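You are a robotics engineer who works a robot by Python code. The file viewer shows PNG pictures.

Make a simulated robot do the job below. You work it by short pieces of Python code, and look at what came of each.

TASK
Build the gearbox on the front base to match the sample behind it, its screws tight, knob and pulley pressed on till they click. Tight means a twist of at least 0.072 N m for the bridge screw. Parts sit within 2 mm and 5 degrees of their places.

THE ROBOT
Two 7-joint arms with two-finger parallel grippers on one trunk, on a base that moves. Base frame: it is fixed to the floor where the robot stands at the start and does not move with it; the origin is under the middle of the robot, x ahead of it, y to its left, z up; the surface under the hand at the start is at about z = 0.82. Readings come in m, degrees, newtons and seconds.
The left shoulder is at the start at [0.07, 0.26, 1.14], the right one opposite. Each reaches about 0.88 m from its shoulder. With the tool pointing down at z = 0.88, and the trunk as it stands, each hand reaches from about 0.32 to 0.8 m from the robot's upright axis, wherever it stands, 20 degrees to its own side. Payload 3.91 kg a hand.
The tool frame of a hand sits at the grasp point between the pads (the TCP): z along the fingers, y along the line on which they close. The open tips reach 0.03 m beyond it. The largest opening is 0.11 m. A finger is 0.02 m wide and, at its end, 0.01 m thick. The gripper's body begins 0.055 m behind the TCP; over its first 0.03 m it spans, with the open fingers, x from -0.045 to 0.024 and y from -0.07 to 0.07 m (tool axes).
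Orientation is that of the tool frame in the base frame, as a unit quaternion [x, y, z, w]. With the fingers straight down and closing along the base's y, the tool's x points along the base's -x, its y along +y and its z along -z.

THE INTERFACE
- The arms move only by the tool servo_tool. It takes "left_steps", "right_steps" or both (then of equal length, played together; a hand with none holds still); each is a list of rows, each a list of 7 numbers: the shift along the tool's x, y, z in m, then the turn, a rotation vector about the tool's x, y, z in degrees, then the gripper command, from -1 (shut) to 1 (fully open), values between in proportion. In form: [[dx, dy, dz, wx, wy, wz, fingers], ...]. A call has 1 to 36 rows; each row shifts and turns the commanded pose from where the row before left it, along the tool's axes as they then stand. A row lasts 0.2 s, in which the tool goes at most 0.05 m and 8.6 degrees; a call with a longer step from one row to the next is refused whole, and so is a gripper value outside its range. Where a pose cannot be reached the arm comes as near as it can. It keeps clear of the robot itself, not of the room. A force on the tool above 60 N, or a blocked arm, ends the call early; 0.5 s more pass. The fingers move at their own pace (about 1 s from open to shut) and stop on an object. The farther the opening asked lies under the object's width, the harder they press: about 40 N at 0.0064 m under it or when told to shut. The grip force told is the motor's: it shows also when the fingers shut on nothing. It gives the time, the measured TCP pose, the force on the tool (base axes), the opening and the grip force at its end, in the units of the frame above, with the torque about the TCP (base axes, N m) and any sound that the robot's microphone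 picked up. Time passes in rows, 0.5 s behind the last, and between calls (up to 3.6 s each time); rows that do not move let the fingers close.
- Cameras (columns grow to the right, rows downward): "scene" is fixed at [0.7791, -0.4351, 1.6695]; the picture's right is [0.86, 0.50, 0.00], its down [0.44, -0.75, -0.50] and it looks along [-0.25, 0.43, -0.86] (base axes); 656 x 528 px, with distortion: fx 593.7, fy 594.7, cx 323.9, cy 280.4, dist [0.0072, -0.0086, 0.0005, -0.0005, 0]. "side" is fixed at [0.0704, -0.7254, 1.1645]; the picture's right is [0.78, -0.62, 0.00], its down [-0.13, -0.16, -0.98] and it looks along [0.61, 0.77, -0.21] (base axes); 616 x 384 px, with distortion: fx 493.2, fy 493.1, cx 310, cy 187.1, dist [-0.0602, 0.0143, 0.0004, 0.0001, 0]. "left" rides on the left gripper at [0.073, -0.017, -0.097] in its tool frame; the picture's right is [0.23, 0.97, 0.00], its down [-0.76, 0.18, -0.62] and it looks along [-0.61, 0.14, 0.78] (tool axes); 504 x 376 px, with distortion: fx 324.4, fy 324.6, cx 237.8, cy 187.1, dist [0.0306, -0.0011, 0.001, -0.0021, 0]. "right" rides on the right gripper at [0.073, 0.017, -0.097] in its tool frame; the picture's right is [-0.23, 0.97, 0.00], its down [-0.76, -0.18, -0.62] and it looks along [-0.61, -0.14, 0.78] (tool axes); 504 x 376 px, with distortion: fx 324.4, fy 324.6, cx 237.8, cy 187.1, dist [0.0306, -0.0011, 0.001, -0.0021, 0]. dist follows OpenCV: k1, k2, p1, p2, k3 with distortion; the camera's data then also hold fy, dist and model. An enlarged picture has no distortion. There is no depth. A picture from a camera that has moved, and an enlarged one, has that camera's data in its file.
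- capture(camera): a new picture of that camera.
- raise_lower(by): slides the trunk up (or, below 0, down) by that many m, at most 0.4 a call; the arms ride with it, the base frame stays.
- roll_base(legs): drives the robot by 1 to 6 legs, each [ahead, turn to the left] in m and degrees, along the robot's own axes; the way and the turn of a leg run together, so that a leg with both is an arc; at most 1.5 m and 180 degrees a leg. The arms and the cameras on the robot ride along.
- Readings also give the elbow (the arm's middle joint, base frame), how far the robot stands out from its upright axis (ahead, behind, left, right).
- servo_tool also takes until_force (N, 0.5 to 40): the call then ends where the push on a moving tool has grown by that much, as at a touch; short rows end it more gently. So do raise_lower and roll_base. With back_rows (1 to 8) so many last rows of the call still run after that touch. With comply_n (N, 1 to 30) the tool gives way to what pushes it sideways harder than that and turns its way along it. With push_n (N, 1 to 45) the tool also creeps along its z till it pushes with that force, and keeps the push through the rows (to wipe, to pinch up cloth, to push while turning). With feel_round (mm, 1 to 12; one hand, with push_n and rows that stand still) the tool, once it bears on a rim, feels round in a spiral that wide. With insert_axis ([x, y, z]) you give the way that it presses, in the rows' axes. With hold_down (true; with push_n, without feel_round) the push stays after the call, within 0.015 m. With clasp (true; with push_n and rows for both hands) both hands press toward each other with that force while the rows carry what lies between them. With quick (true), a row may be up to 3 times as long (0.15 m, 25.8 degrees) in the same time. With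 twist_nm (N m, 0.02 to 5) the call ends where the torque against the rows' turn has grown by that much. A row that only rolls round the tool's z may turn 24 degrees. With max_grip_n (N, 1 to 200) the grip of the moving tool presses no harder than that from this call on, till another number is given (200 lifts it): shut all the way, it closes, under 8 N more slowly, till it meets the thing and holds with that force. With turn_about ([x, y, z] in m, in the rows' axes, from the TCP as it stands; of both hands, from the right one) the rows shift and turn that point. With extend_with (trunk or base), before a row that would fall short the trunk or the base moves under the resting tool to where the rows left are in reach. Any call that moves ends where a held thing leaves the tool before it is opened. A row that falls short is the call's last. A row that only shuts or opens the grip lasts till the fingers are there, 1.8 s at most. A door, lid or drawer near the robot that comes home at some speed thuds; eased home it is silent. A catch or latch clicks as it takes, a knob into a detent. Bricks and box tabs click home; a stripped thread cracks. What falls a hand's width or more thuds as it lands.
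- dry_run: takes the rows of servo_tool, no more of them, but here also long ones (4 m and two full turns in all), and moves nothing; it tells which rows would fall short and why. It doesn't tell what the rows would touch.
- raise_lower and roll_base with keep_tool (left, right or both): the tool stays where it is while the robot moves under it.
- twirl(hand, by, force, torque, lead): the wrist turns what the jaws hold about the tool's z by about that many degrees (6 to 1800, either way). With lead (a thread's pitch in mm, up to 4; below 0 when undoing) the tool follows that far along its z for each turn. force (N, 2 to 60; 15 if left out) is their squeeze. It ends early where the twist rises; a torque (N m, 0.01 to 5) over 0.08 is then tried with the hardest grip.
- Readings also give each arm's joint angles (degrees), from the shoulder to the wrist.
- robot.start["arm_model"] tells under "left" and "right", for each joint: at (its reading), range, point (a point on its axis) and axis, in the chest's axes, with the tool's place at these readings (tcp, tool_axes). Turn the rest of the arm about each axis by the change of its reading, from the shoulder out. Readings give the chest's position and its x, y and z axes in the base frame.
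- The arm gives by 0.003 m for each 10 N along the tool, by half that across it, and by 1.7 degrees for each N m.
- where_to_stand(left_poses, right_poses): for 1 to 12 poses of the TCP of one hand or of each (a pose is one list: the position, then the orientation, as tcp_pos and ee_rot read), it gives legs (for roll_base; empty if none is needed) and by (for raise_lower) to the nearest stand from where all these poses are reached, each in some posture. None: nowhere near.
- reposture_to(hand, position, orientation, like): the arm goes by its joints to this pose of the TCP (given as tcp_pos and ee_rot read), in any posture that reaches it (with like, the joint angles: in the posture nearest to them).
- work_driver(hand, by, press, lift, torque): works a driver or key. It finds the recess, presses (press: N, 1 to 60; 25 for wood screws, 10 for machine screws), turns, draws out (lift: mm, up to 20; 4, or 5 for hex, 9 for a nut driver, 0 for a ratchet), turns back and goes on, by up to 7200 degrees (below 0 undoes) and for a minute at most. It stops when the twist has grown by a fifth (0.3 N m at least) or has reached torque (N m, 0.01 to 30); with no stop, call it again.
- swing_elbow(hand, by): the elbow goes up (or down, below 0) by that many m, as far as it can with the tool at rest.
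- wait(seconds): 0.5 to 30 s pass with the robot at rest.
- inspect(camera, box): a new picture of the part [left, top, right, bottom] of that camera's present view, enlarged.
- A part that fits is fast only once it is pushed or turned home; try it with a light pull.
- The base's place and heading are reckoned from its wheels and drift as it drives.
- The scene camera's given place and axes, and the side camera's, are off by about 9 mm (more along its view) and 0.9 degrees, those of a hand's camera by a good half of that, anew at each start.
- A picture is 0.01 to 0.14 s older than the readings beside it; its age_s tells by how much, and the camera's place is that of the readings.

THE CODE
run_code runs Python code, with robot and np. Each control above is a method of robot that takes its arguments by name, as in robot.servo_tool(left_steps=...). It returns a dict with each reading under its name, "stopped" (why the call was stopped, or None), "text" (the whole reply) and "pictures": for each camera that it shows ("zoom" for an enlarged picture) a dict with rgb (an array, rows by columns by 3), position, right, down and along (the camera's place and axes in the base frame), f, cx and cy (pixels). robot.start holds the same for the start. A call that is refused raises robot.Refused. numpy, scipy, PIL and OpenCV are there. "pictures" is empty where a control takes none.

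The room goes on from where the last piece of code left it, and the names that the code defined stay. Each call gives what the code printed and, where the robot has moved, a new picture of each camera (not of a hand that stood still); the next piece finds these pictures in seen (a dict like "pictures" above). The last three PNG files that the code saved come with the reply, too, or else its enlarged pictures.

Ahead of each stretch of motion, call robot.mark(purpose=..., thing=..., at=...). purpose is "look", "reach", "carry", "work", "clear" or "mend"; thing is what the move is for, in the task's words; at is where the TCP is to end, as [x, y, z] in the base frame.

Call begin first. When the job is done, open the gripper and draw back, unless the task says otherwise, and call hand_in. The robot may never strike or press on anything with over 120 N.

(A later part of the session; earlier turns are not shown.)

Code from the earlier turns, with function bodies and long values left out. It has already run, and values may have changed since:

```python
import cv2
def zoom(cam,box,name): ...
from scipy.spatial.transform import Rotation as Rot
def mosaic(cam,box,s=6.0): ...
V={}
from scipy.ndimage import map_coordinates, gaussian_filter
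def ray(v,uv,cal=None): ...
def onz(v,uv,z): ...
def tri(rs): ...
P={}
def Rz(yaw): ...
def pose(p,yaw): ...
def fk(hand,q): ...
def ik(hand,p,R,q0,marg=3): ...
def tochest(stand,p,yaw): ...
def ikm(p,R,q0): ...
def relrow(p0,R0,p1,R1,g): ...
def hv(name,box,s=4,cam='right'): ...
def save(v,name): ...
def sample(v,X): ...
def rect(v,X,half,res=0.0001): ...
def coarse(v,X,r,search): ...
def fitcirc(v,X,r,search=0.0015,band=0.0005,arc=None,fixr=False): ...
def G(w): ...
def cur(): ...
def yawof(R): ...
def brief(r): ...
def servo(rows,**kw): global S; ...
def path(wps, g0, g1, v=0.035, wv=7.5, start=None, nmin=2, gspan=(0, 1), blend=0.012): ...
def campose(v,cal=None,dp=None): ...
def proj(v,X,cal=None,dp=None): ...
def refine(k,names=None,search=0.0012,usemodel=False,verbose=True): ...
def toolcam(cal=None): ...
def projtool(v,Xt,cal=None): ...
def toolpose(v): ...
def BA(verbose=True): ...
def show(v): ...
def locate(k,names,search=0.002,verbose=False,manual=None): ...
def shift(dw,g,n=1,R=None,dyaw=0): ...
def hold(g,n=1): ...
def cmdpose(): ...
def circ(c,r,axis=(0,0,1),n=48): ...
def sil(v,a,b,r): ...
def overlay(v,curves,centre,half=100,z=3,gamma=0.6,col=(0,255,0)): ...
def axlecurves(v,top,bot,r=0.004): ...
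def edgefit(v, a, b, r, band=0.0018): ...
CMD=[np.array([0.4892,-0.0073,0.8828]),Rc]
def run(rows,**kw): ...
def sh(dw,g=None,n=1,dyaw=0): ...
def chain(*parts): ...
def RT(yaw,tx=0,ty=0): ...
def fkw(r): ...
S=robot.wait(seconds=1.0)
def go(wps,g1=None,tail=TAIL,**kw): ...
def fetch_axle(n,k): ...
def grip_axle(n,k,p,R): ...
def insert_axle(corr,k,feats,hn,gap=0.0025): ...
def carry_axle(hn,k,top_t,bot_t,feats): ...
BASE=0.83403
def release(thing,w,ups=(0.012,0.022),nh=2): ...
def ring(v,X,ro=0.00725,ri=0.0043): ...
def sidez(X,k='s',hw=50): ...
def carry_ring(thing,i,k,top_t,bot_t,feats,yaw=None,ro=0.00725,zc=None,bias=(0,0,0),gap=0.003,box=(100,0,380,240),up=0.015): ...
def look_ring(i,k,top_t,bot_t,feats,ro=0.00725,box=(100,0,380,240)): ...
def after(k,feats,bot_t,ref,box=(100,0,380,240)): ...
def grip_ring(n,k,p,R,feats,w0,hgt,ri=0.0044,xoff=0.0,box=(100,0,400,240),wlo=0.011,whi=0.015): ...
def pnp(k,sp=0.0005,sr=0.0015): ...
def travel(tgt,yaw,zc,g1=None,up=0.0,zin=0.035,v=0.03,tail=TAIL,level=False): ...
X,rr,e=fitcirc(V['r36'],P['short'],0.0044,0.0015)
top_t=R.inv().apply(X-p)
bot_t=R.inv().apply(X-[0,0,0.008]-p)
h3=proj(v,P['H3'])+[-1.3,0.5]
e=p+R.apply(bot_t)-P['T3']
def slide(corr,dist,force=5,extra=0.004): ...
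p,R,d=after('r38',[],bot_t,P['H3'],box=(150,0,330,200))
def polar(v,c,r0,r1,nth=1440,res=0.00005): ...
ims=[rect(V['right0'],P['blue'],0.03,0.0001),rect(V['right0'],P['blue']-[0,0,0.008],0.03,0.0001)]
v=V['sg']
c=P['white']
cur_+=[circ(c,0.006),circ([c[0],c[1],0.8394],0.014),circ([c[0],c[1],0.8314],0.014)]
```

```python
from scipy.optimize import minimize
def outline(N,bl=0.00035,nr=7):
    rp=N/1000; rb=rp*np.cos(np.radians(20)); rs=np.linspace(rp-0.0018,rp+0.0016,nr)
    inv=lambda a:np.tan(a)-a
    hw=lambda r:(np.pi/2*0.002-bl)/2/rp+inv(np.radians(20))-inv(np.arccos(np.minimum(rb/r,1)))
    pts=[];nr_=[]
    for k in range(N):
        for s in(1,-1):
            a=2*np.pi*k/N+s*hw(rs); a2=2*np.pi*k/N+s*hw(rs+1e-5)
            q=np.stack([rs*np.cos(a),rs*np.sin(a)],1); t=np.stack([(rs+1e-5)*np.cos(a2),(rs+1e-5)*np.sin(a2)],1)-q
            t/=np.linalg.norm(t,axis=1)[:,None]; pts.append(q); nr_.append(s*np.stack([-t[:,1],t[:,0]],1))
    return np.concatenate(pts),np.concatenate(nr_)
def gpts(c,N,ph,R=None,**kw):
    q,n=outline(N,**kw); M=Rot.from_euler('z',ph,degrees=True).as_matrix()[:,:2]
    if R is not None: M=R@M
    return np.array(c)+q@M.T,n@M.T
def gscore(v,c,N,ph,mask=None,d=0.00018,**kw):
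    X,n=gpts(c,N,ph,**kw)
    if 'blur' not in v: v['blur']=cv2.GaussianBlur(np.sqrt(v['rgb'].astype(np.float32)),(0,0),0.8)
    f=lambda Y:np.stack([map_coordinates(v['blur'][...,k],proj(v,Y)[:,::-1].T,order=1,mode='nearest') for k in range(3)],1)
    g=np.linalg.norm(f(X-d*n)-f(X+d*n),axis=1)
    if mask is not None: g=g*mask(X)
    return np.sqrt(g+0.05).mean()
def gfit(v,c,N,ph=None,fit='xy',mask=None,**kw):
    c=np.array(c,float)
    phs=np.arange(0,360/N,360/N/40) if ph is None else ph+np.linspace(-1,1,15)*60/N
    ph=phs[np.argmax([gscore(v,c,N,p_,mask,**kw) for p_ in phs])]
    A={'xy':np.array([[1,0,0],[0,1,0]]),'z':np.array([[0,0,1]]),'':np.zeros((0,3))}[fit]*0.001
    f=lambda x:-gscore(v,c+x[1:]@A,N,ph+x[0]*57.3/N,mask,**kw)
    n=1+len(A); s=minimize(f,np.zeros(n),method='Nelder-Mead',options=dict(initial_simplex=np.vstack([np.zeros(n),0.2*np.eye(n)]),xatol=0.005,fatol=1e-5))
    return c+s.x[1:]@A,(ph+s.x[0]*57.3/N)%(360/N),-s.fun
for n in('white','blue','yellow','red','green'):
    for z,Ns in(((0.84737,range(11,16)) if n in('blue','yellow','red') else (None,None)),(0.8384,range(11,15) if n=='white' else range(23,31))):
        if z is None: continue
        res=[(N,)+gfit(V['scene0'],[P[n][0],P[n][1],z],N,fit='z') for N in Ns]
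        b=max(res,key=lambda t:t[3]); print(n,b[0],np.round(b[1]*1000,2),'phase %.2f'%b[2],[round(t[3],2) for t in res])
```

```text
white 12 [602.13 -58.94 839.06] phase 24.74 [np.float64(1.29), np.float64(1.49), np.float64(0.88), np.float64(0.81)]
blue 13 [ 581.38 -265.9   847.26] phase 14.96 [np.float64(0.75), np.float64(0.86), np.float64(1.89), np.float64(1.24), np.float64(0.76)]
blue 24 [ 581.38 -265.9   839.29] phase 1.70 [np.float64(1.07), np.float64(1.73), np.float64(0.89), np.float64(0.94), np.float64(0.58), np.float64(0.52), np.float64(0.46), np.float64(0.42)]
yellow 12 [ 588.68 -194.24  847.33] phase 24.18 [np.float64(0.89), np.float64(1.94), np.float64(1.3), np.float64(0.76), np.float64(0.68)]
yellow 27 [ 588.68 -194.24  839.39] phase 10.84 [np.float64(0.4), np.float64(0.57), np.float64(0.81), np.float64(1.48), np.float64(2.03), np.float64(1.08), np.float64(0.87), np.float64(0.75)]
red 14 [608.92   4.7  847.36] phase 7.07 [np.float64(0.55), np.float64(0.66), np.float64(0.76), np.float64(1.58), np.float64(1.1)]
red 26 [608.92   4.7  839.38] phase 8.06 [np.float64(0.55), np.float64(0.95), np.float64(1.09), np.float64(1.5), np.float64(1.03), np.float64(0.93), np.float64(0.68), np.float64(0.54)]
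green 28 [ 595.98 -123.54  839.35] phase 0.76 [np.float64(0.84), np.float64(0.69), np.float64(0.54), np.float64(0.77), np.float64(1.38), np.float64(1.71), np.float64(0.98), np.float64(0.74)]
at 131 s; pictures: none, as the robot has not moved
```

```python
GEAR={'blue':(24,13),'yellow':(27,12),'red':(26,14),'green':(28,None),'white':(12,None)}
ZB=0.83935; ZS=0.84735; ZG=0.8318
PH={}
for n,(Nb,Ns) in GEAR.items():
    out=[]
    for k in ['scene0','right0','r1','r2','r29','r33']:
        v=V[k]; X,_=gpts([P[n][0],P[n][1],ZB],Nb,0); uv=proj(v,X); H,Wd=v['rgb'].shape[:2]
        if np.mean((uv[:,0]>15)&(uv[:,0]<Wd-15)&(uv[:,1]>15)&(uv[:,1]<H-15))<0.7: continue
        c,ph,sc=gfit(v,[P[n][0],P[n][1],ZB],Nb); s=f"{k} {np.round((c-P[n])[:2]*1000,2)} big {ph:.2f} ({sc:.2f})"
        if k=='scene0': PH[n]=[ph,None]
        if Ns:
            c,ph,sc=gfit(v,[P[n][0],P[n][1],ZS],Ns); s+=f" small {ph:.2f} ({sc:.2f})"
            if k=='scene0': PH[n][1]=ph
        print(n,s)
CMD[0]=np.array([0.4818,-0.0839,0.8665]); CMD[1]=RT(84.25,0.2,0.15)
release('short spacer',0.022,ups=(0.014,0.031))
a=P['blue']; tg=[a[0],a[1],ZB+0.0035+0.03]
robot.mark(purpose='reach',thing='blue gear',at=[float(a[0]),float(a[1]),0.871])
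run(travel(tg,91.1,0.925,G(0.038),zin=0.035,level=True))
hv('r39',[100,0,400,240],4); p,R=locate('r39',['blue','pulley','yellow'],verbose=True)
print('cmd',np.round(CMD[0]*1000,2),'in tool',np.round(R.inv().apply(a-p)*1000,2)); save(V['r39'],'z1.png')
```

```text
blue scene0 [-0.   -0.02] big 1.71 (1.73) small 14.96 (1.89)
blue right0 [0.02 0.04] big 1.69 (1.60) small 14.94 (1.80)
yellow scene0 [-0.01  0.01] big 10.84 (2.03) small 24.17 (1.94)
yellow right0 [ 0.   -0.02] big 10.86 (1.65) small 24.16 (1.97)
red scene0 [0.02 0.03] big 8.04 (1.50) small 7.07 (1.59)
red r2 [ 0.02 -0.05] big 8.04 (2.05) small 7.24 (1.94)
green scene0 [0.15 0.1 ] big 0.62 (1.75)
green r33 [0.32 0.22] big 0.62 (1.98)
white scene0 [ 0.3  -0.01] big 24.28 (1.58)
white r2 [ 0.34 -0.04] big 24.21 (1.80)
t 132.7 p [481.3 -86.2 911.3] yaw 84.32 tilt [0.25 0.23] F [-0.8, 0.5, 0.3] T [-0.03, 0.03, -0.02] w 21.6 gf 0.1 stopped None ["right joints allow a turn about the tool's z of: [60.0, -270.0]"]
t 136.4 p [ 582.1 -266.6  872.1] yaw 91.21 tilt [-0.16 -0.  ] F [0.2, 0.4, 0.6] T [0.0, -0.01, 0.03] w 37.8 gf 0.1 stopped None ["right joints allow a turn about the tool's z of: [120.0, -220.0]"]
r39 blue:ok d[-0.31 -0.22] r4.19 e0.001; pulley:ok d[-0.37 -0.19] r19.95 e0.002
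r39 {'blue': 0.1, 'pulley': 0.1}
tool [ 581.88 -265.59  872.58] yaw 91.22 tilt [-0.25  0.01] reading [ 582.1 -266.6  872.1]
cmd [ 581.38 -265.9   872.85] in tool [ 0.31  0.4  25.21]
at 136 s; pictures: scene, right, side, z1.png
```

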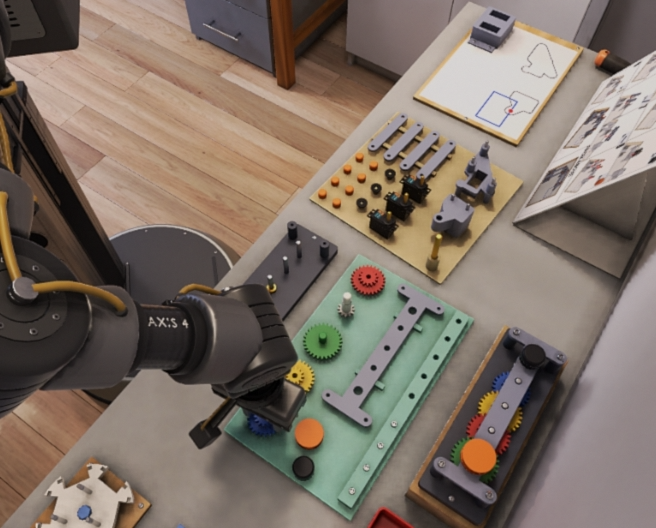

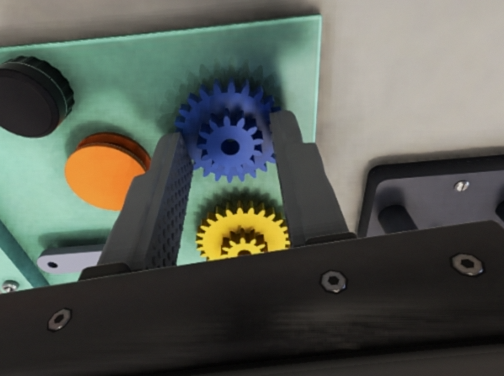

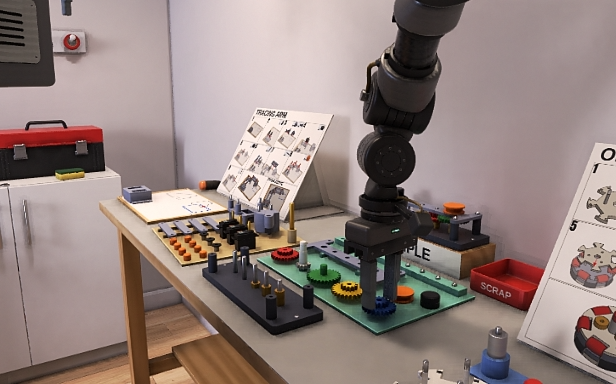

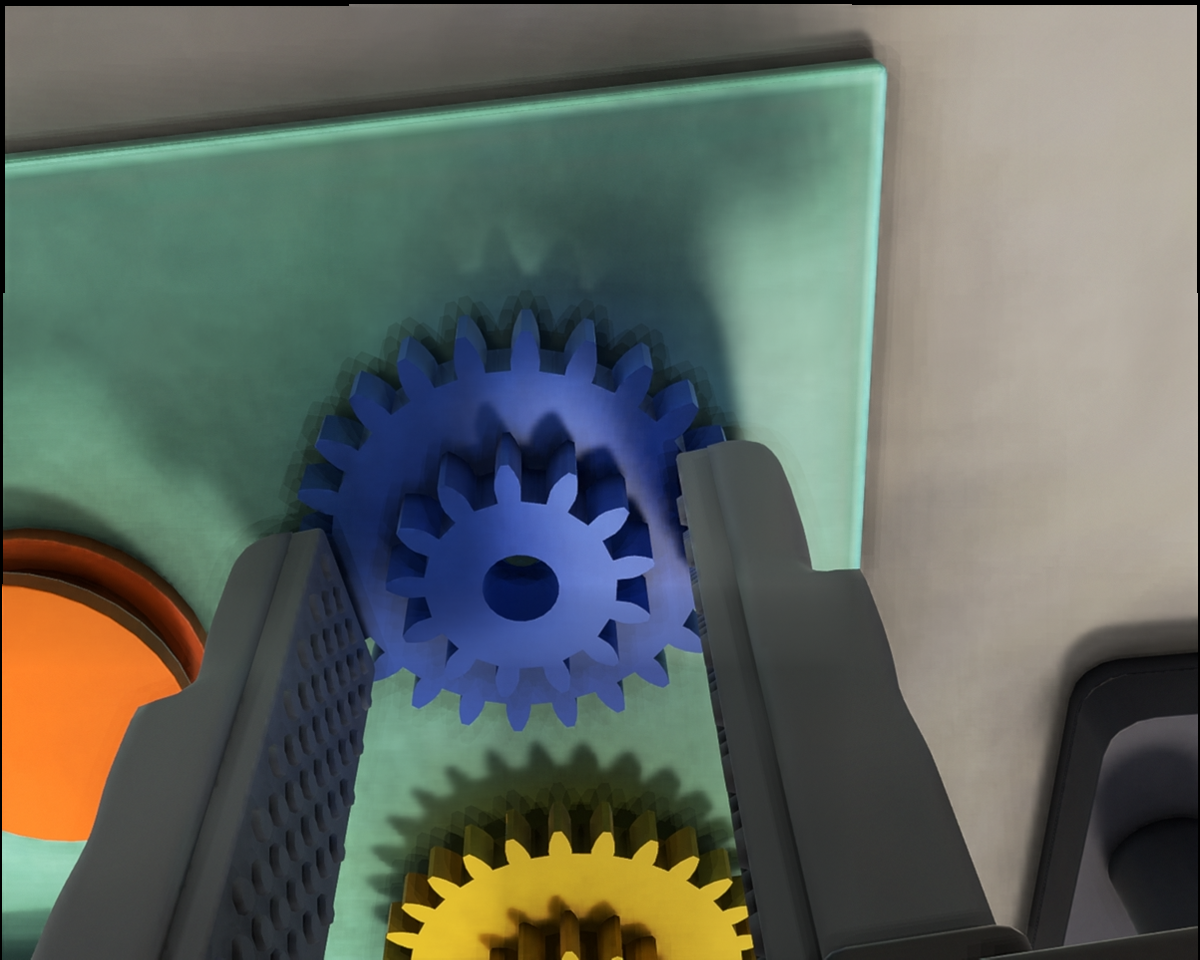

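```python
P['green']=P['green']+[0.00025,0.00015,0]; P['white']=P['white']+[0.0003,0,0]
def grip_gear(n,k,p,R,feats,w0):
    a=P[n]; d=a-(0.7*p+0.3*CMD[0])-R.apply([0,-0.0001,0]); d[2]=ZB+0.0014+0.03-(0.7*p[2]+0.3*CMD[0][2])
    assert np.linalg.norm(d[:2])<0.0025 and -0.004<d[2]<0.001
    run(sh(d*[1,1,0.6],G(w0+0.006))+sh(d*[0,0,0.4],G(w0+0.003))+hold(G(w0+0.001))+hold(-1,2))
    hv(k,[100,0,400,240],4); p,R=locate(k,feats); v=V[k]
    X,rr,e=fitcirc(v,a,0.0042,0.0015); print('moved',np.round((X-a)*1000,2),rr,e)
    mk=lambda Y:(lambda t:((np.abs(t[:,1]+0.003)<0.010)|(t[:,0]>0.015)).astype(float))(R.inv().apply(Y-p))
    Nb,Ns=GEAR[n]; c1,ps,s1=gfit(v,X,Ns,mask=mk); c2,pb,s2=gfit(v,X-[0,0,0.008],Nb,mask=mk)
    print('small',np.round((c1-X)*1000,2),'%.2f'%ps,'big',np.round((c2-X)*1000,2),'%.2f'%pb,'before',np.round(PH[n],2),s1,s2)
    top=R.inv().apply(X-p); bot=R.inv().apply(X-[0,0,0.0155]-p); print('cmd',np.round(CMD[0]*1000,2),'in hand',np.round(top*1000,2),np.round(bot*1000,2))
    assert w0-0.004<S['right_gripper_width']<w0+0.001
    CMD[0]=(CMD[0]+p)/2
    return top,bot,pb-yawof(R),ps-yawof(R)
top_t,bot_t,phb,phs=grip_gear('blue','r40',p,R,['pulley'],0.029)
def look_gear(i,k,top_t,bot_t,feats,manual=None,box=(40,0,400,240),new=True):
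    T=P[f'T{i}']
    if new: hv(k,list(box),4); sidez(T)
    p,R=locate(k,feats,manual=manual)
    top=p+R.apply(top_t); bot=p+R.apply(bot_t)
    print('cmd',np.round(CMD[0]*1000,2),'bore-axle',np.round((bot-T)*1000,2))
    return p,R,bot
def carry_gear(thing,i,top_t,bot_t,yaw=None,gap=0.003,zc=None,up=0.012,bias=(0.0004,0.0002,0)):
    T=P[f'T{i}']; Ra=cur()[1]
    if yaw is not None: Ra=Rot.from_euler('z',yaw-yawof(Ra),degrees=True)*Ra
    h=T+[0,0,gap]-Ra.apply(bot_t)+bias
    robot.mark(purpose='carry',thing=thing,at=[float(h[0]),float(h[1]),float(h[2]-0.0436+0.008*max(0,i-2))])
    dy=None if yaw is None else yawof(CMD[1])+yaw-yawof(cur()[1])
    run(travel(h,dy,zc or h[2]+0.028,up=up,zin=0.022))
carry_gear('blue gear',2,top_t,bot_t,up=0.035)
p,R,bot=look_gear(2,'r41',top_t,bot_t,['PLn','PLf','red']); save(V['r41'],'z1.png'); save(V['s'],'z2.png'); print(proj(V['r41'],P['T3']))
```

```text
t 137.9 p [ 581.2 -267.   870.6] yaw 91.21 tilt [-0.16 -0.  ] F [0.8, -0.7, 0.4] T [0.0, 0.03, -0.03] w 27.7 gf 40.3 stopped None ["right joints allow a turn about the tool's z of: [120.0, -220.0]"]
r40 {'pulley': 0.2}
tool [ 581.51 -266.03  870.99] yaw 91.24 tilt [-0.15 -0.14] reading [ 581.2 -267.   870.6]
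moved [ 0.26 -0.09  0.  ] 0.004197339143085201 0.000749362292931441
small [-0.03  0.03  0.  ] 15.01 big [-0.02 -0.25 -8.  ] 1.82 before [ 1.71 14.96] 0.9479304624551393 0.6729291619861321
cmd [ 580.92 -266.12  870.94] in hand [-0.09 -0.19 23.62] [-0.13 -0.23 39.12]
t 142.0 p [484.9 -43.2 917.5] yaw 91.30 tilt [0. 0.] F [0.0, 0.8, 0.3] T [-0.04, -0.01, -0.01] w 27.7 gf 39.2 stopped None ["right joints allow a turn about the tool's z of: [60.0, -270.0]"]
r41 {'red': 0.1}
tool [485.17 -42.73 917.66] yaw 91.12 tilt [0.04 0.05] reading [484.9 -43.2 917.5]
cmd [485.79 -42.96 916.76] bore-axle [-0.08  0.47  3.89]
[710.7009471  159.49268291]
at 142 s; pictures: scene, right, side, z1.png, z2.png
```

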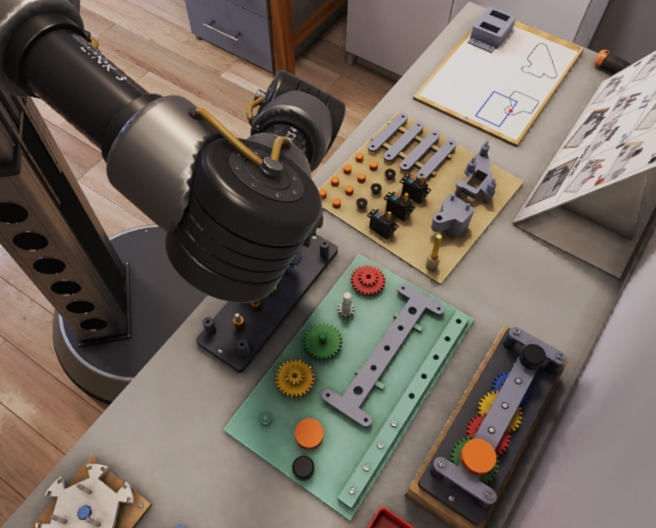

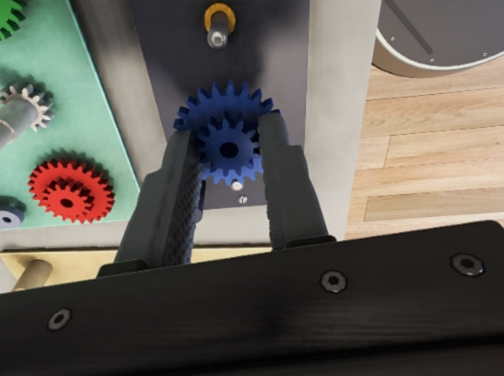

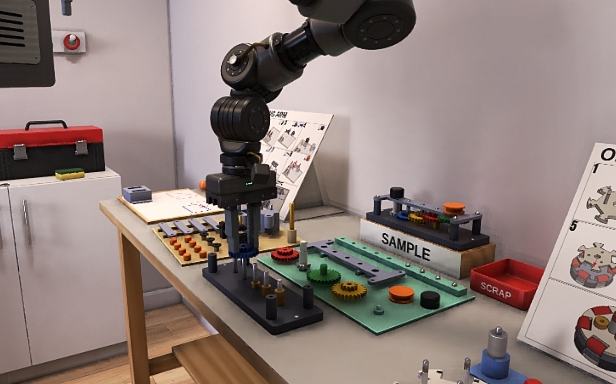

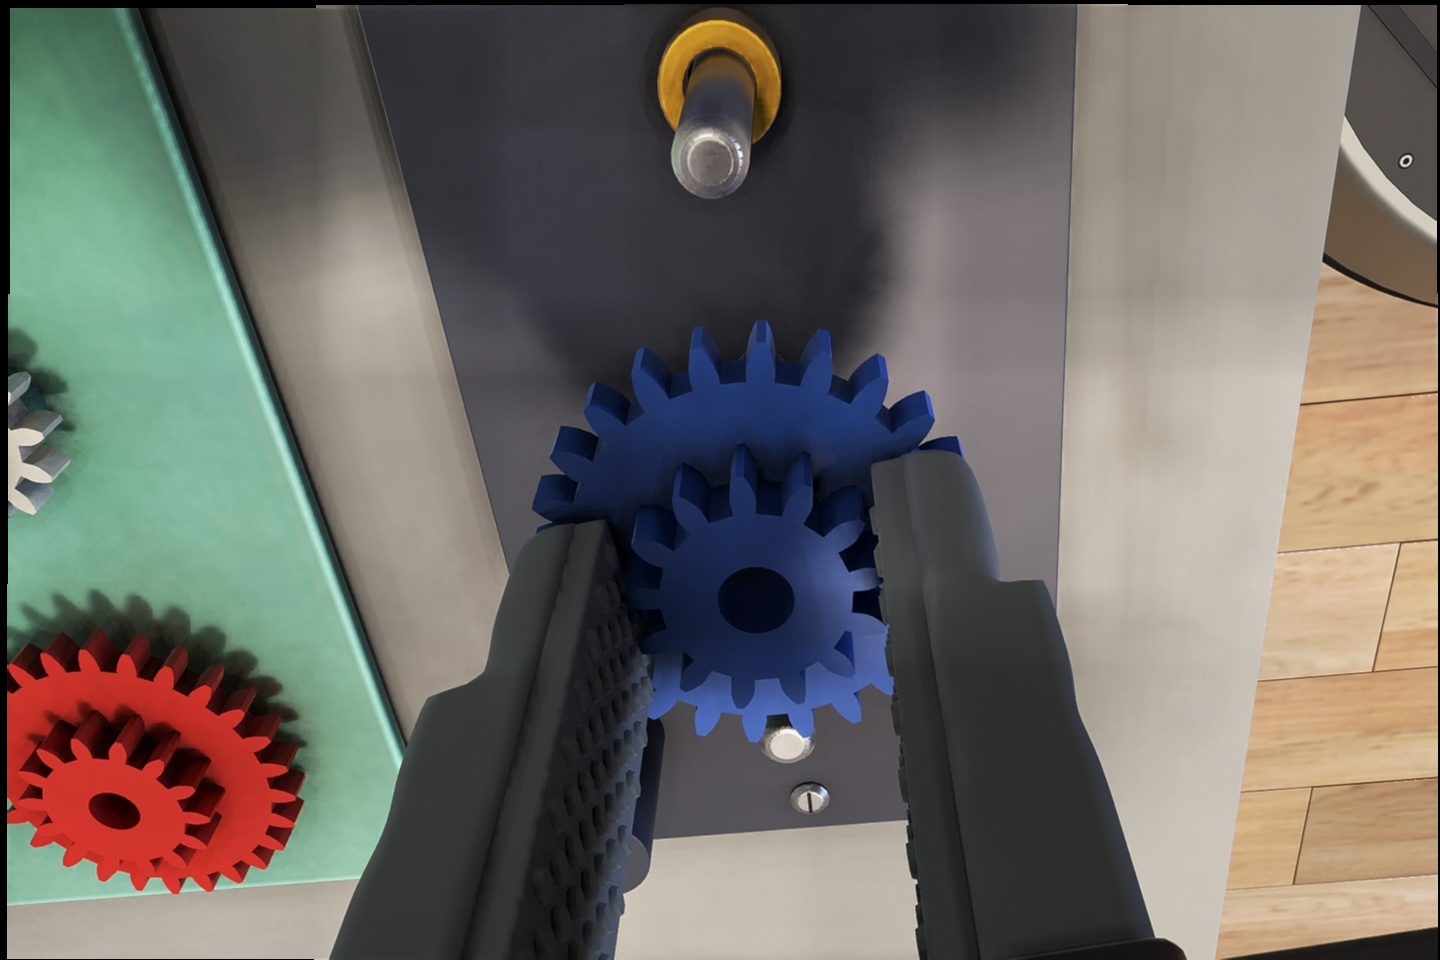

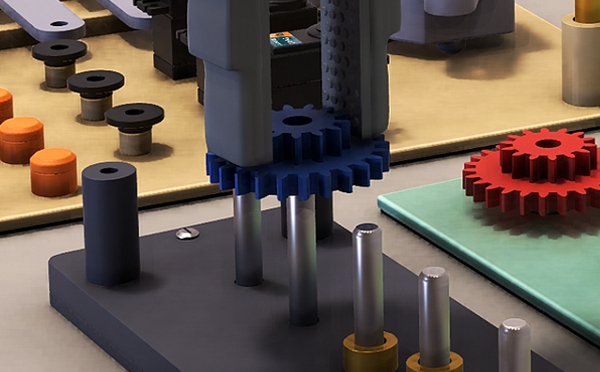

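```python
p,R,bot=look_gear(2,'r41',top_t,bot_t,['red'],manual={'T3':(711,159),'T1':(788,743)},new=False)
e=bot-P['T2']
r=slide(-0.7*e[:2],e[2]+0.0406)
p,R,d=after('r42',['PLn','red'],bot_t,P['H2'],box=(40,0,400,240)); save(sidez(P['H2']+[0,0,0.02]),'z1.png'); save(V['r42'],'z2.png')
```

```text
r41 {'red': 0.3, 'T3': 0.3, 'T1': 0.7}
tool [485.29 -42.73 917.86] yaw 91.10 tilt [-0.05  0.09] reading [484.9 -43.2 917.5]
cmd [485.79 -42.96 916.76] bore-axle [-0.02  0.49  4.09]
t 146.1 p [485.5 -43.  872.4] yaw 91.13 tilt [-0.08 -0.08] F [0.7, 0.3, -0.1] T [-0.04, -0.01, -0.05] w 27.7 gf 39.6 stopped stopped in row 18 (right hand): the force on the tool changed by as much as was asked; the commanded pose now lies on the row's line, as far along as the tool got ["right joints allow a turn about the tool's z of: [70.0, -270.0]", "stopped in row 18 (right hand): the force on the tool changed by as much as was asked; the commanded pose now lies on the row's line, as far along as the tool got"]
r42 {}
tool [485.3  -44.57 873.18] yaw 91.16 tilt [-0.08 -0.  ] reading [485.5 -43.  872.4]
cmd [485.8 -43.3 872.4] bottom-seat [-0.03 -1.41  0.02]
at 146 s; pictures: scene, right, side, z1.png, z2.png
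```

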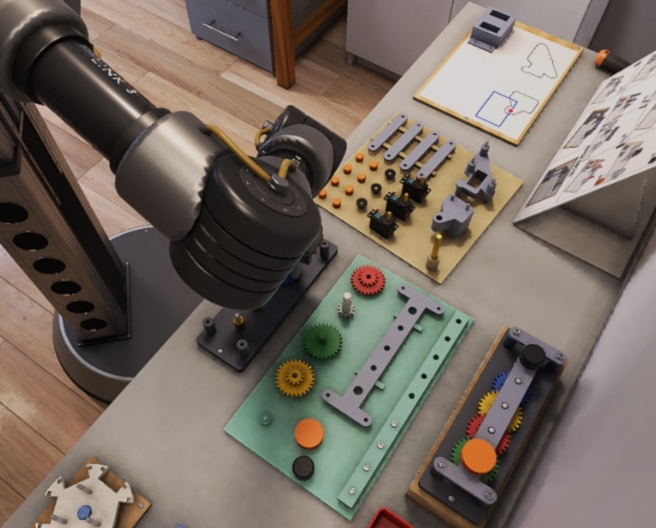

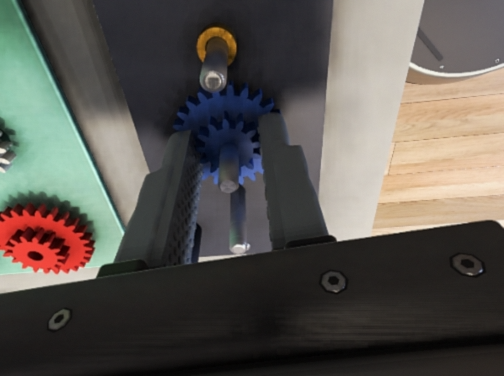

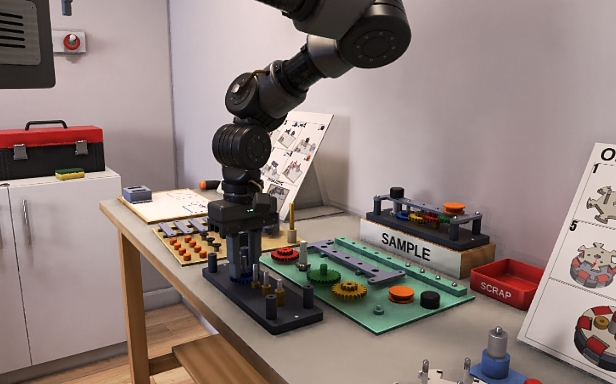

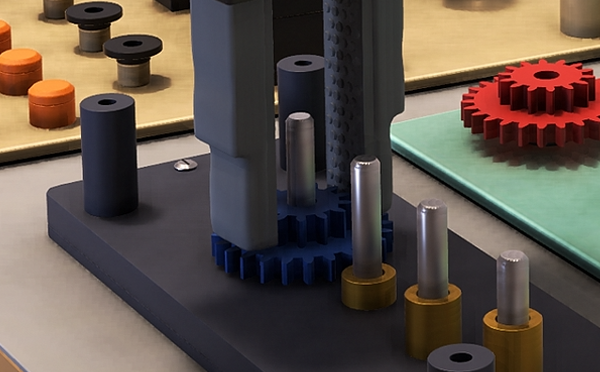

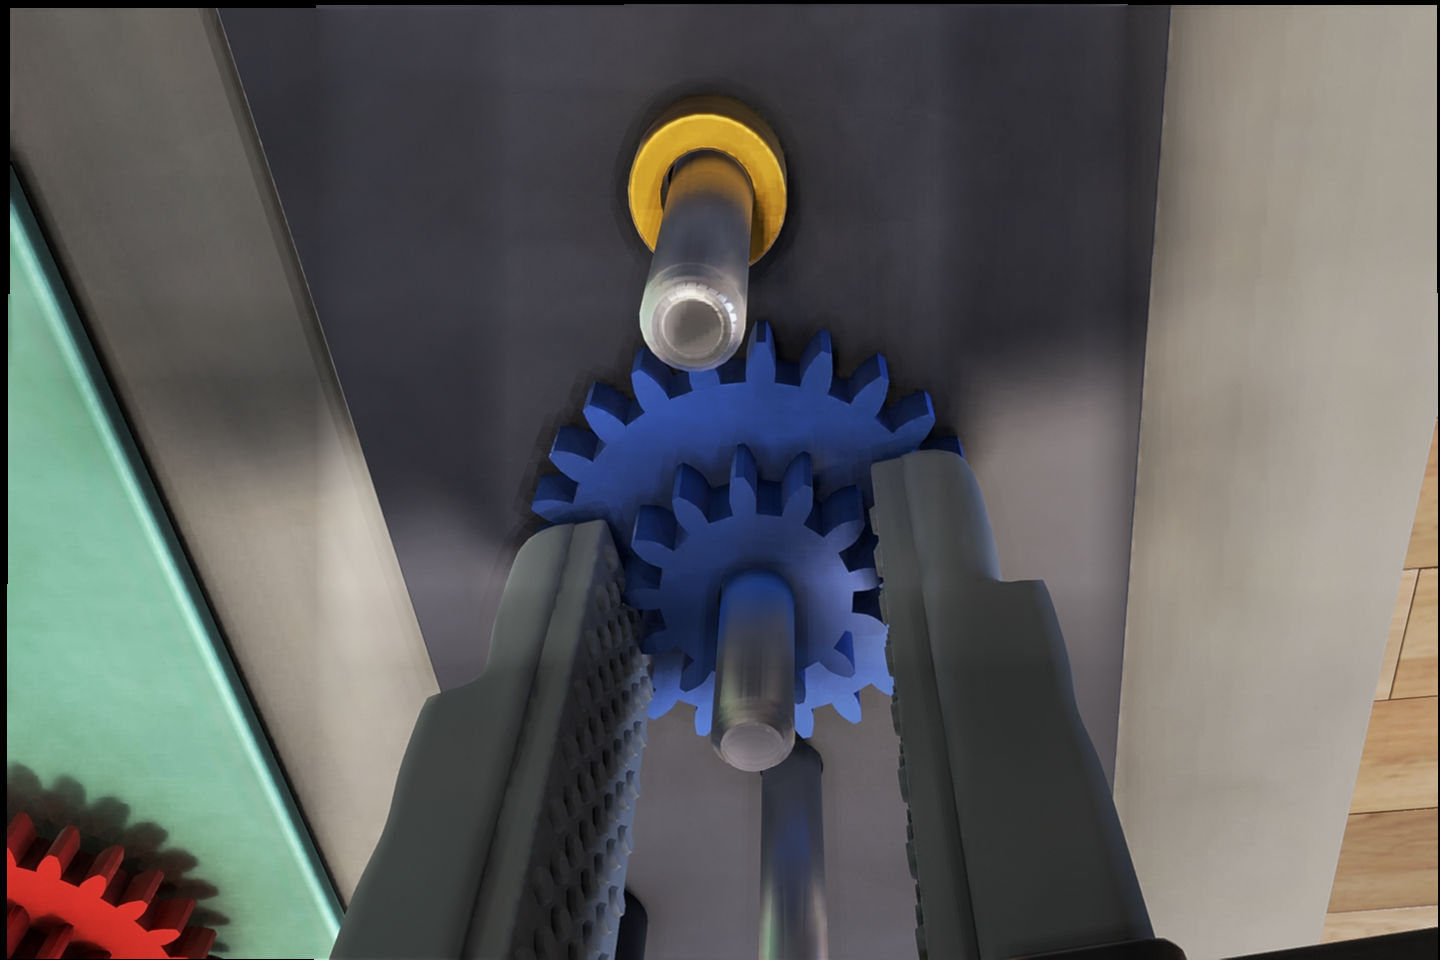

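```python
CMD[0]=np.array([0.4856,-0.0432,0.8730]); CMD[1]=RT(91.1,-0.06,-0.03)
release('blue gear',0.038,ups=(0.013,0.027))
hv('r43',[100,0,400,240],4); p,R=locate('r43',[])
def read_gear(v,n,i,search=True):
    Nb,Ns=GEAR[n]; z0=BASE+0.008*max(0,i-2)+0.00755; H=P[f'H{i}']; out=[]
    for N,z in((Nb,z0),(Ns,z0+0.008)):
        if N is None: out.append(None); continue
        best=max([gfit(v,[H[0]+dx,H[1]+dy,z],N) for dx,dy in((0,0),(0.0008,0),(-0.0008,0),(0,0.0008),(0,-0.0008))],key=lambda t:t[2])
        print(n,N,'off',np.round((best[0]-H)[:2]*1000,2),'phase %.2f score %.2f'%best[1:]); out.append(best[1])
    return out
phB=read_gear(V['r43'],'blue',2)
def need(i,NA,phA,j,NB):
    d=P[f'H{j}']-P[f'H{i}']; th=np.degrees(np.arctan2(d[1],d[0]))
    return (th+180+(0.5-(phA-th)*NA/360)*360/NB)%(360/NB)
wrap=lambda a,N:(a+180/N)%(360/N)-180/N
w=need(2,24,phB[0],1,12); print('white needs',w,'turn',wrap(w-24.25,12))
a=P['white']; tg=[a[0],a[1],0.878]
robot.mark(purpose='reach',thing='white pinion',at=[float(x) for x in tg])
run(travel(tg,88,0.935,G(0.024),zin=0.045,level=True))
hv('r44',[40,0,440,240],4); p,R=locate('r44',['red','B4','B3','B2','B1','BLn'],verbose=True)
print('cmd',np.round(CMD[0]*1000,2),'in tool',np.round(R.inv().apply(a-p)*1000,2)); save(V['r43'],'z1.png'); save(V['r44'],'z2.png')
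```

```text
t 147.5 p [485.4 -43.1 913.6] yaw 91.13 tilt [-0.    0.16] F [-0.4, -0.4, 0.1] T [0.02, 0.01, 0.01] w 38.3 gf 0.2 stopped None ["right joints allow a turn about the tool's z of: [60.0, -270.0]"]
r43 {}
tool [486.92 -41.9  913.65] yaw 91.06 tilt [-0.01  0.12] reading [485.4 -43.1 913.6]
blue 24 off [0.96 0.2 ] phase 1.57 score 2.08
blue 13 off [1.03 0.15] phase 14.63 score 1.84
white needs 24.54576820135003 turn 0.2957682013500289
t 150.8 p [602.1 -60.  877. ] yaw 88.22 tilt [-0.16 -0.16] F [0.1, -0.2, 0.5] T [-0.02, 0.0, -0.02] w 23.8 gf 0.1 stopped None ["right joints allow a turn about the tool's z of: [90.0, -260.0]"]
r44 B2:ok d[1.13 0.57] r4.71 e0.024; B1:ok d[1.15 0.66] r6.96 e0.023
r44 {'B2': 0.2, 'B1': 0.2}
tool [602.64 -59.72 878.39] yaw 88.17 tilt [-0.29 -0.13] reading [602.1 -60.  877. ]
cmd [602.43 -58.94 878.  ] in tool [-0.76  0.24 -3.22]
at 151 s; pictures: scene, right, side, z1.png, z2.png
```

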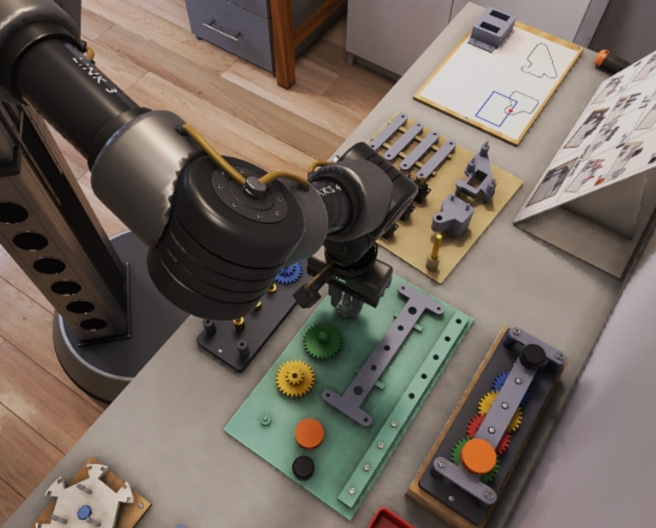

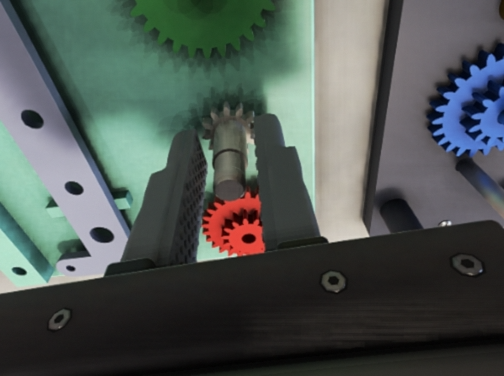

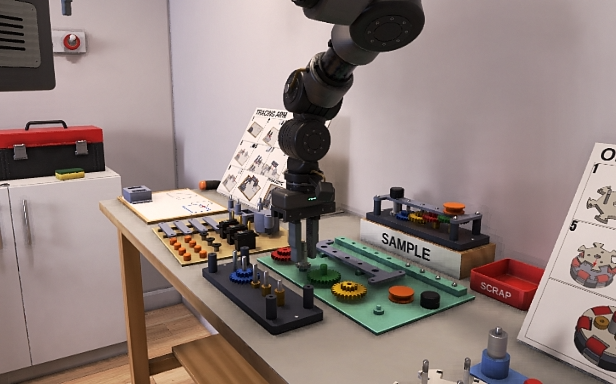

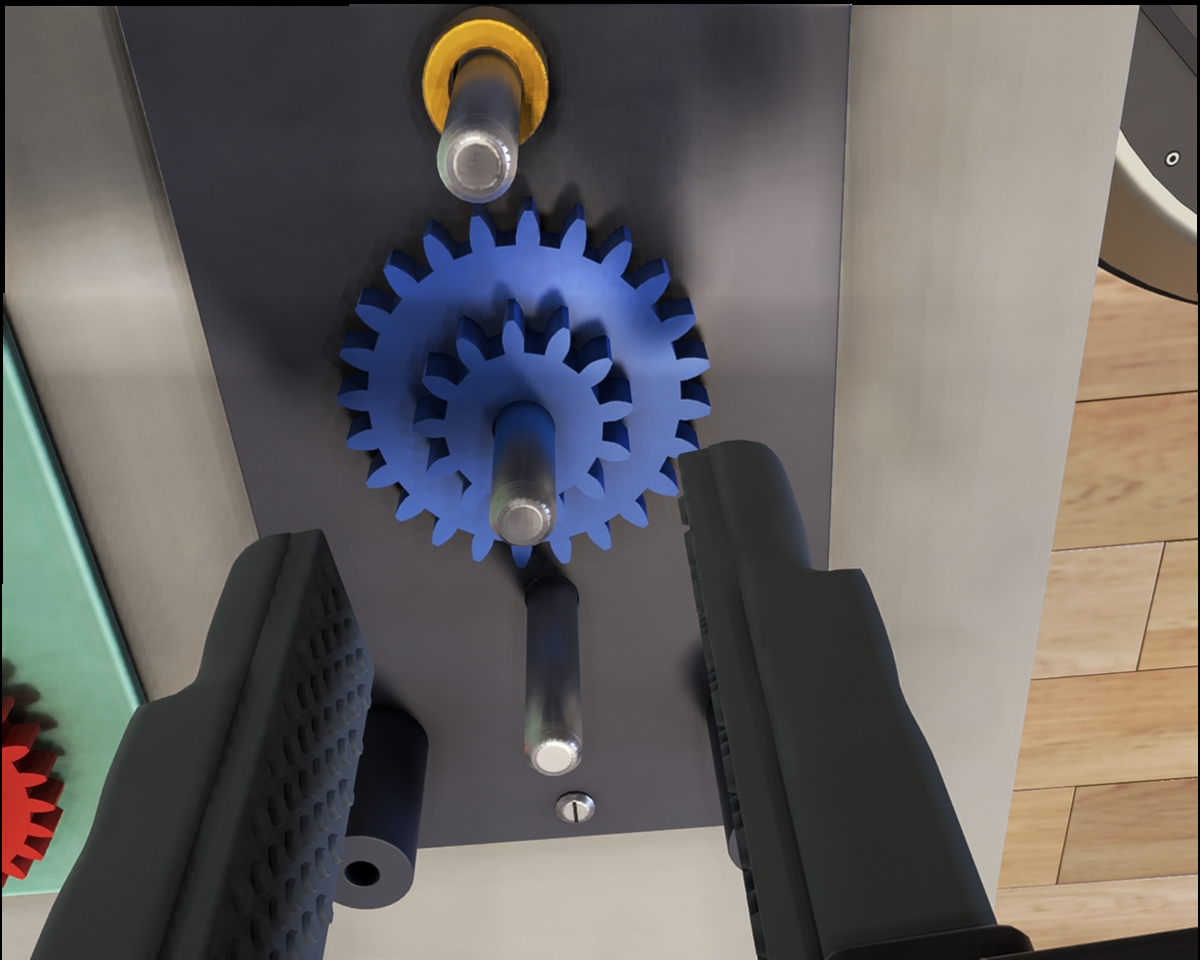

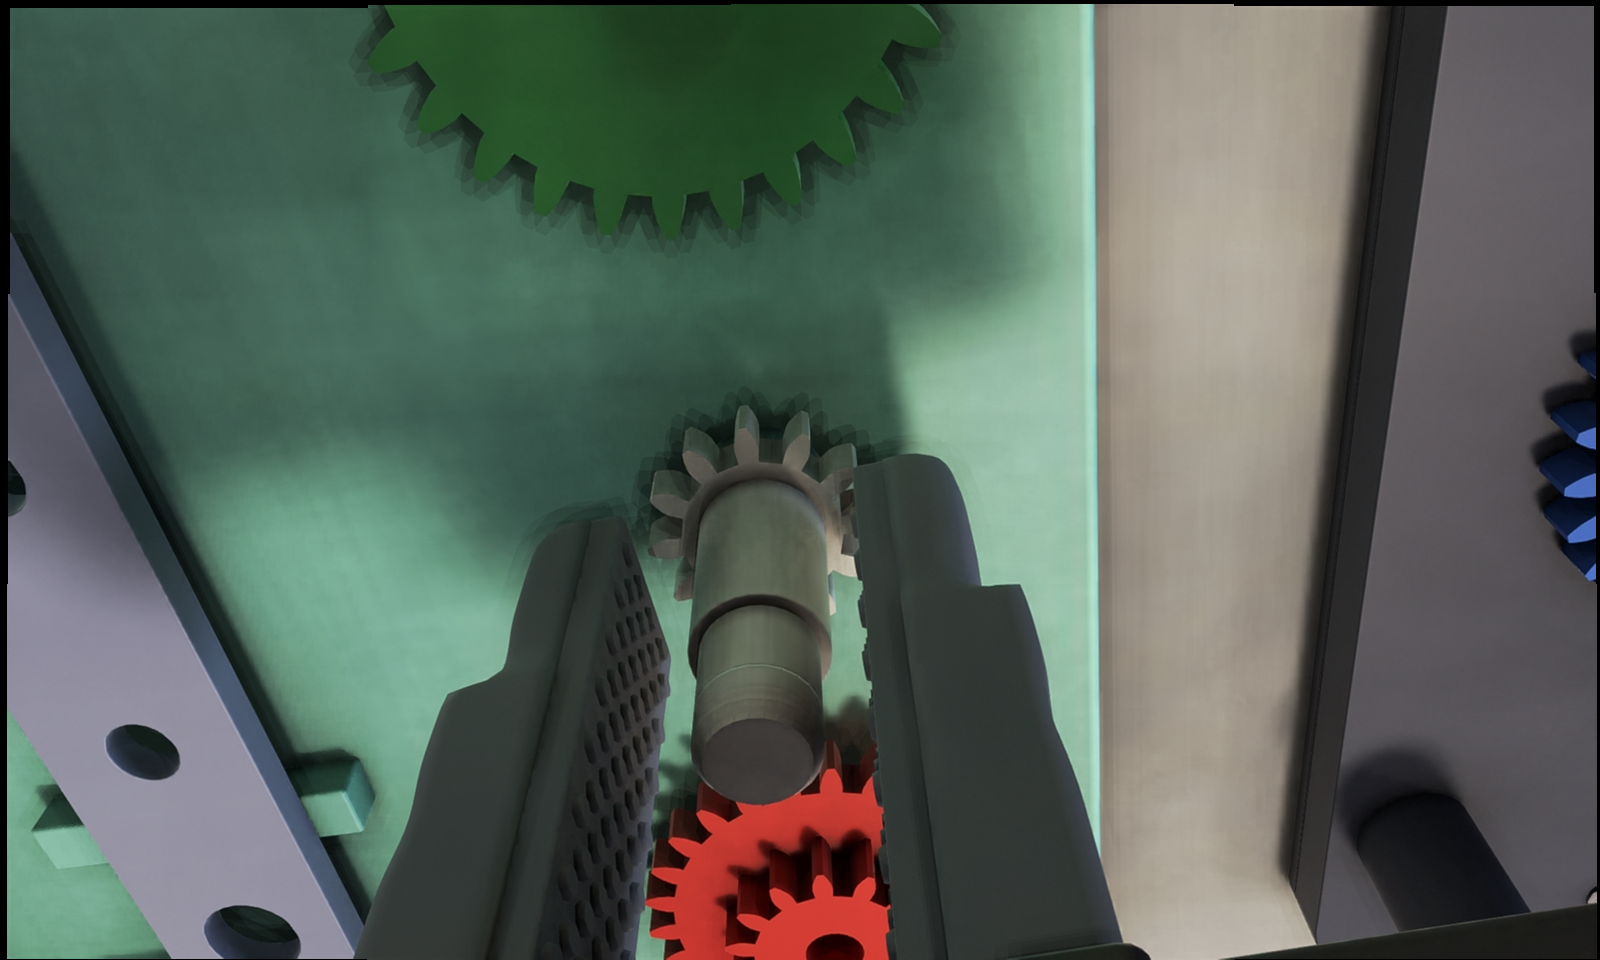

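```python
d=a-(0.7*p+0.3*CMD[0])-R.apply([0,-0.0001,0]); d[2]=0
run(sh(d,G(0.020))+hold(G(0.017))+hold(-1,2))
hv('r45',[40,0,440,240],4); p,R=locate('r45',['B4','B3','B2','B1','BLn']); v=V['r45']
mk=lambda Y:(lambda t:((t[:,0]>0.007)&(t[:,1]<0.004)).astype(float))(R.inv().apply(Y-p))
c,ph,sc=gfit(v,[a[0],a[1],ZB],12,mask=mk); print(np.round((c-a)*1000,2),ph,sc)
c0,ph0,sc=gfit(V['r44'],[a[0],a[1],ZB],12,mask=mk); print(np.round((c0-a)*1000,2),ph0,sc)
Xt=fitcirc(v,a,0.0048,0.0006); print(np.round((Xt[0]-a)*1000,2),Xt[1:]); Xt0=fitcirc(V['r44'],a,0.0048,0.0006); print(np.round((Xt0[0]-a)*1000,2),Xt0[1:])
save(overlay(v,[gpts(c,12,ph)[0],circ(a,0.0048)],a-[0,0,0.025],230,2),'z1.png')
```

```text
t 152.0 p [602.1 -59.4 878.3] yaw 88.22 tilt [ 0.16 -0.  ] F [0.6, -0.3, 0.5] T [0.0, -0.03, -0.01] w 13.6 gf 39.6 stopped None ["right joints allow a turn about the tool's z of: [90.0, -260.0]"]
r45 {'B2': 0.2, 'B1': 0.4}
tool [602.7  -59.06 877.97] yaw 88.29 tilt [0.1  0.07] reading [602.1 -59.4 878.3]
[ 4.000e-02  1.800e-01 -4.226e+01] 26.03186872012889 0.5319511156765084
[-1.300e-01 -2.000e-02 -4.226e+01] 24.211907529035884 0.5384670148814259
[0.52 0.63 0.  ] (np.float64(0.005209307090842446), np.float64(0.0247946049615742))
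[0.13 0.39 0.  ] (np.float64(0.00520999019102408), np.float64(0.01609689825728415))
at 152 s; pictures: scene, right, side, z1.png
```

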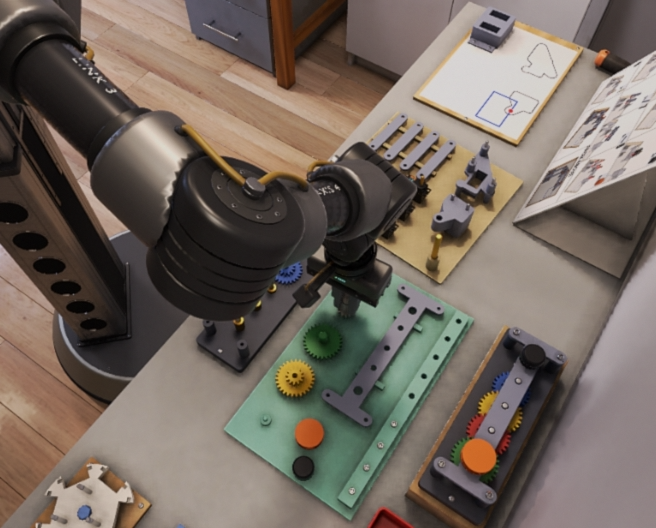

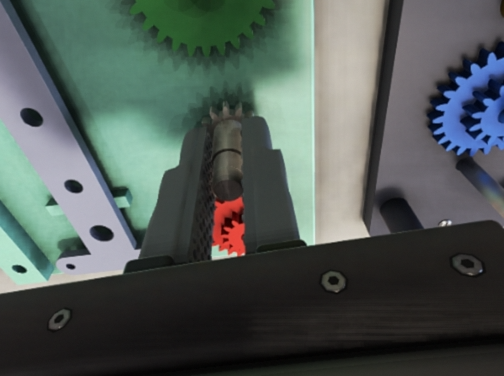

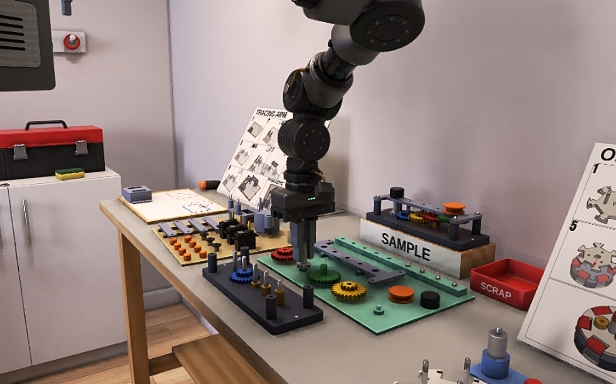

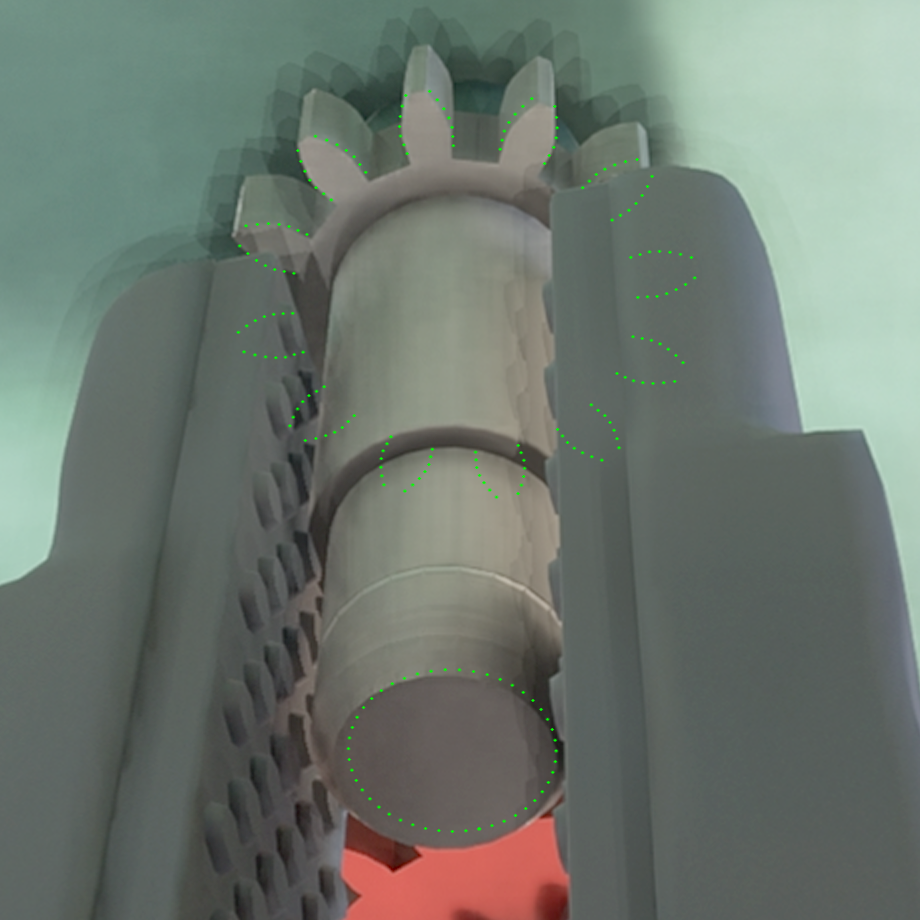

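```python
bot_t=R.inv().apply(c-[0,0,0.00755]-p); top_t=R.inv().apply(a+[0.0004,0.00024,0]-p); phw=ph-yawof(R)
print(np.round(top_t*1000,2),np.round(bot_t*1000,2))
CMD[0]=(CMD[0]+p)/2
yw=yawof(R)+wrap(w-ph,12); print(yw)
carry_gear('white pinion',1,top_t,bot_t,yaw=yw,up=0.02)
p,R,bot=look_gear(1,'r46',top_t,bot_t,['PLn','PLf','red']); save(V['r46'],'z1.png'); save(V['s'],'z2.png'); print(proj(V['r46'],P['T2']))
```

```text
[-0.37 -0.13 -3.64] [-0.24  0.31 46.17]
86.8037914060258
t 155.4 p [488.7  -6.9 925.7] yaw 86.68 tilt [0.17 0.16] F [0.1, 0.1, -1.1] T [0.0, 0.03, -0.02] w 13.6 gf 40.0 stopped None ["right joints allow a turn about the tool's z of: [60.0, -280.0]"]
r46 {'PLn': 0.0, 'red': 0.2}
tool [488.59  -7.48 925.52] yaw 86.61 tilt [0.19 0.04] reading [488.7  -6.9 925.7]
cmd [489.69  -7.27 923.8 ] bore-axle [-0.67  0.02  4.71]
[693.94459491 189.28209649]
at 155 s; pictures: scene, right, side, z1.png, z2.png
```

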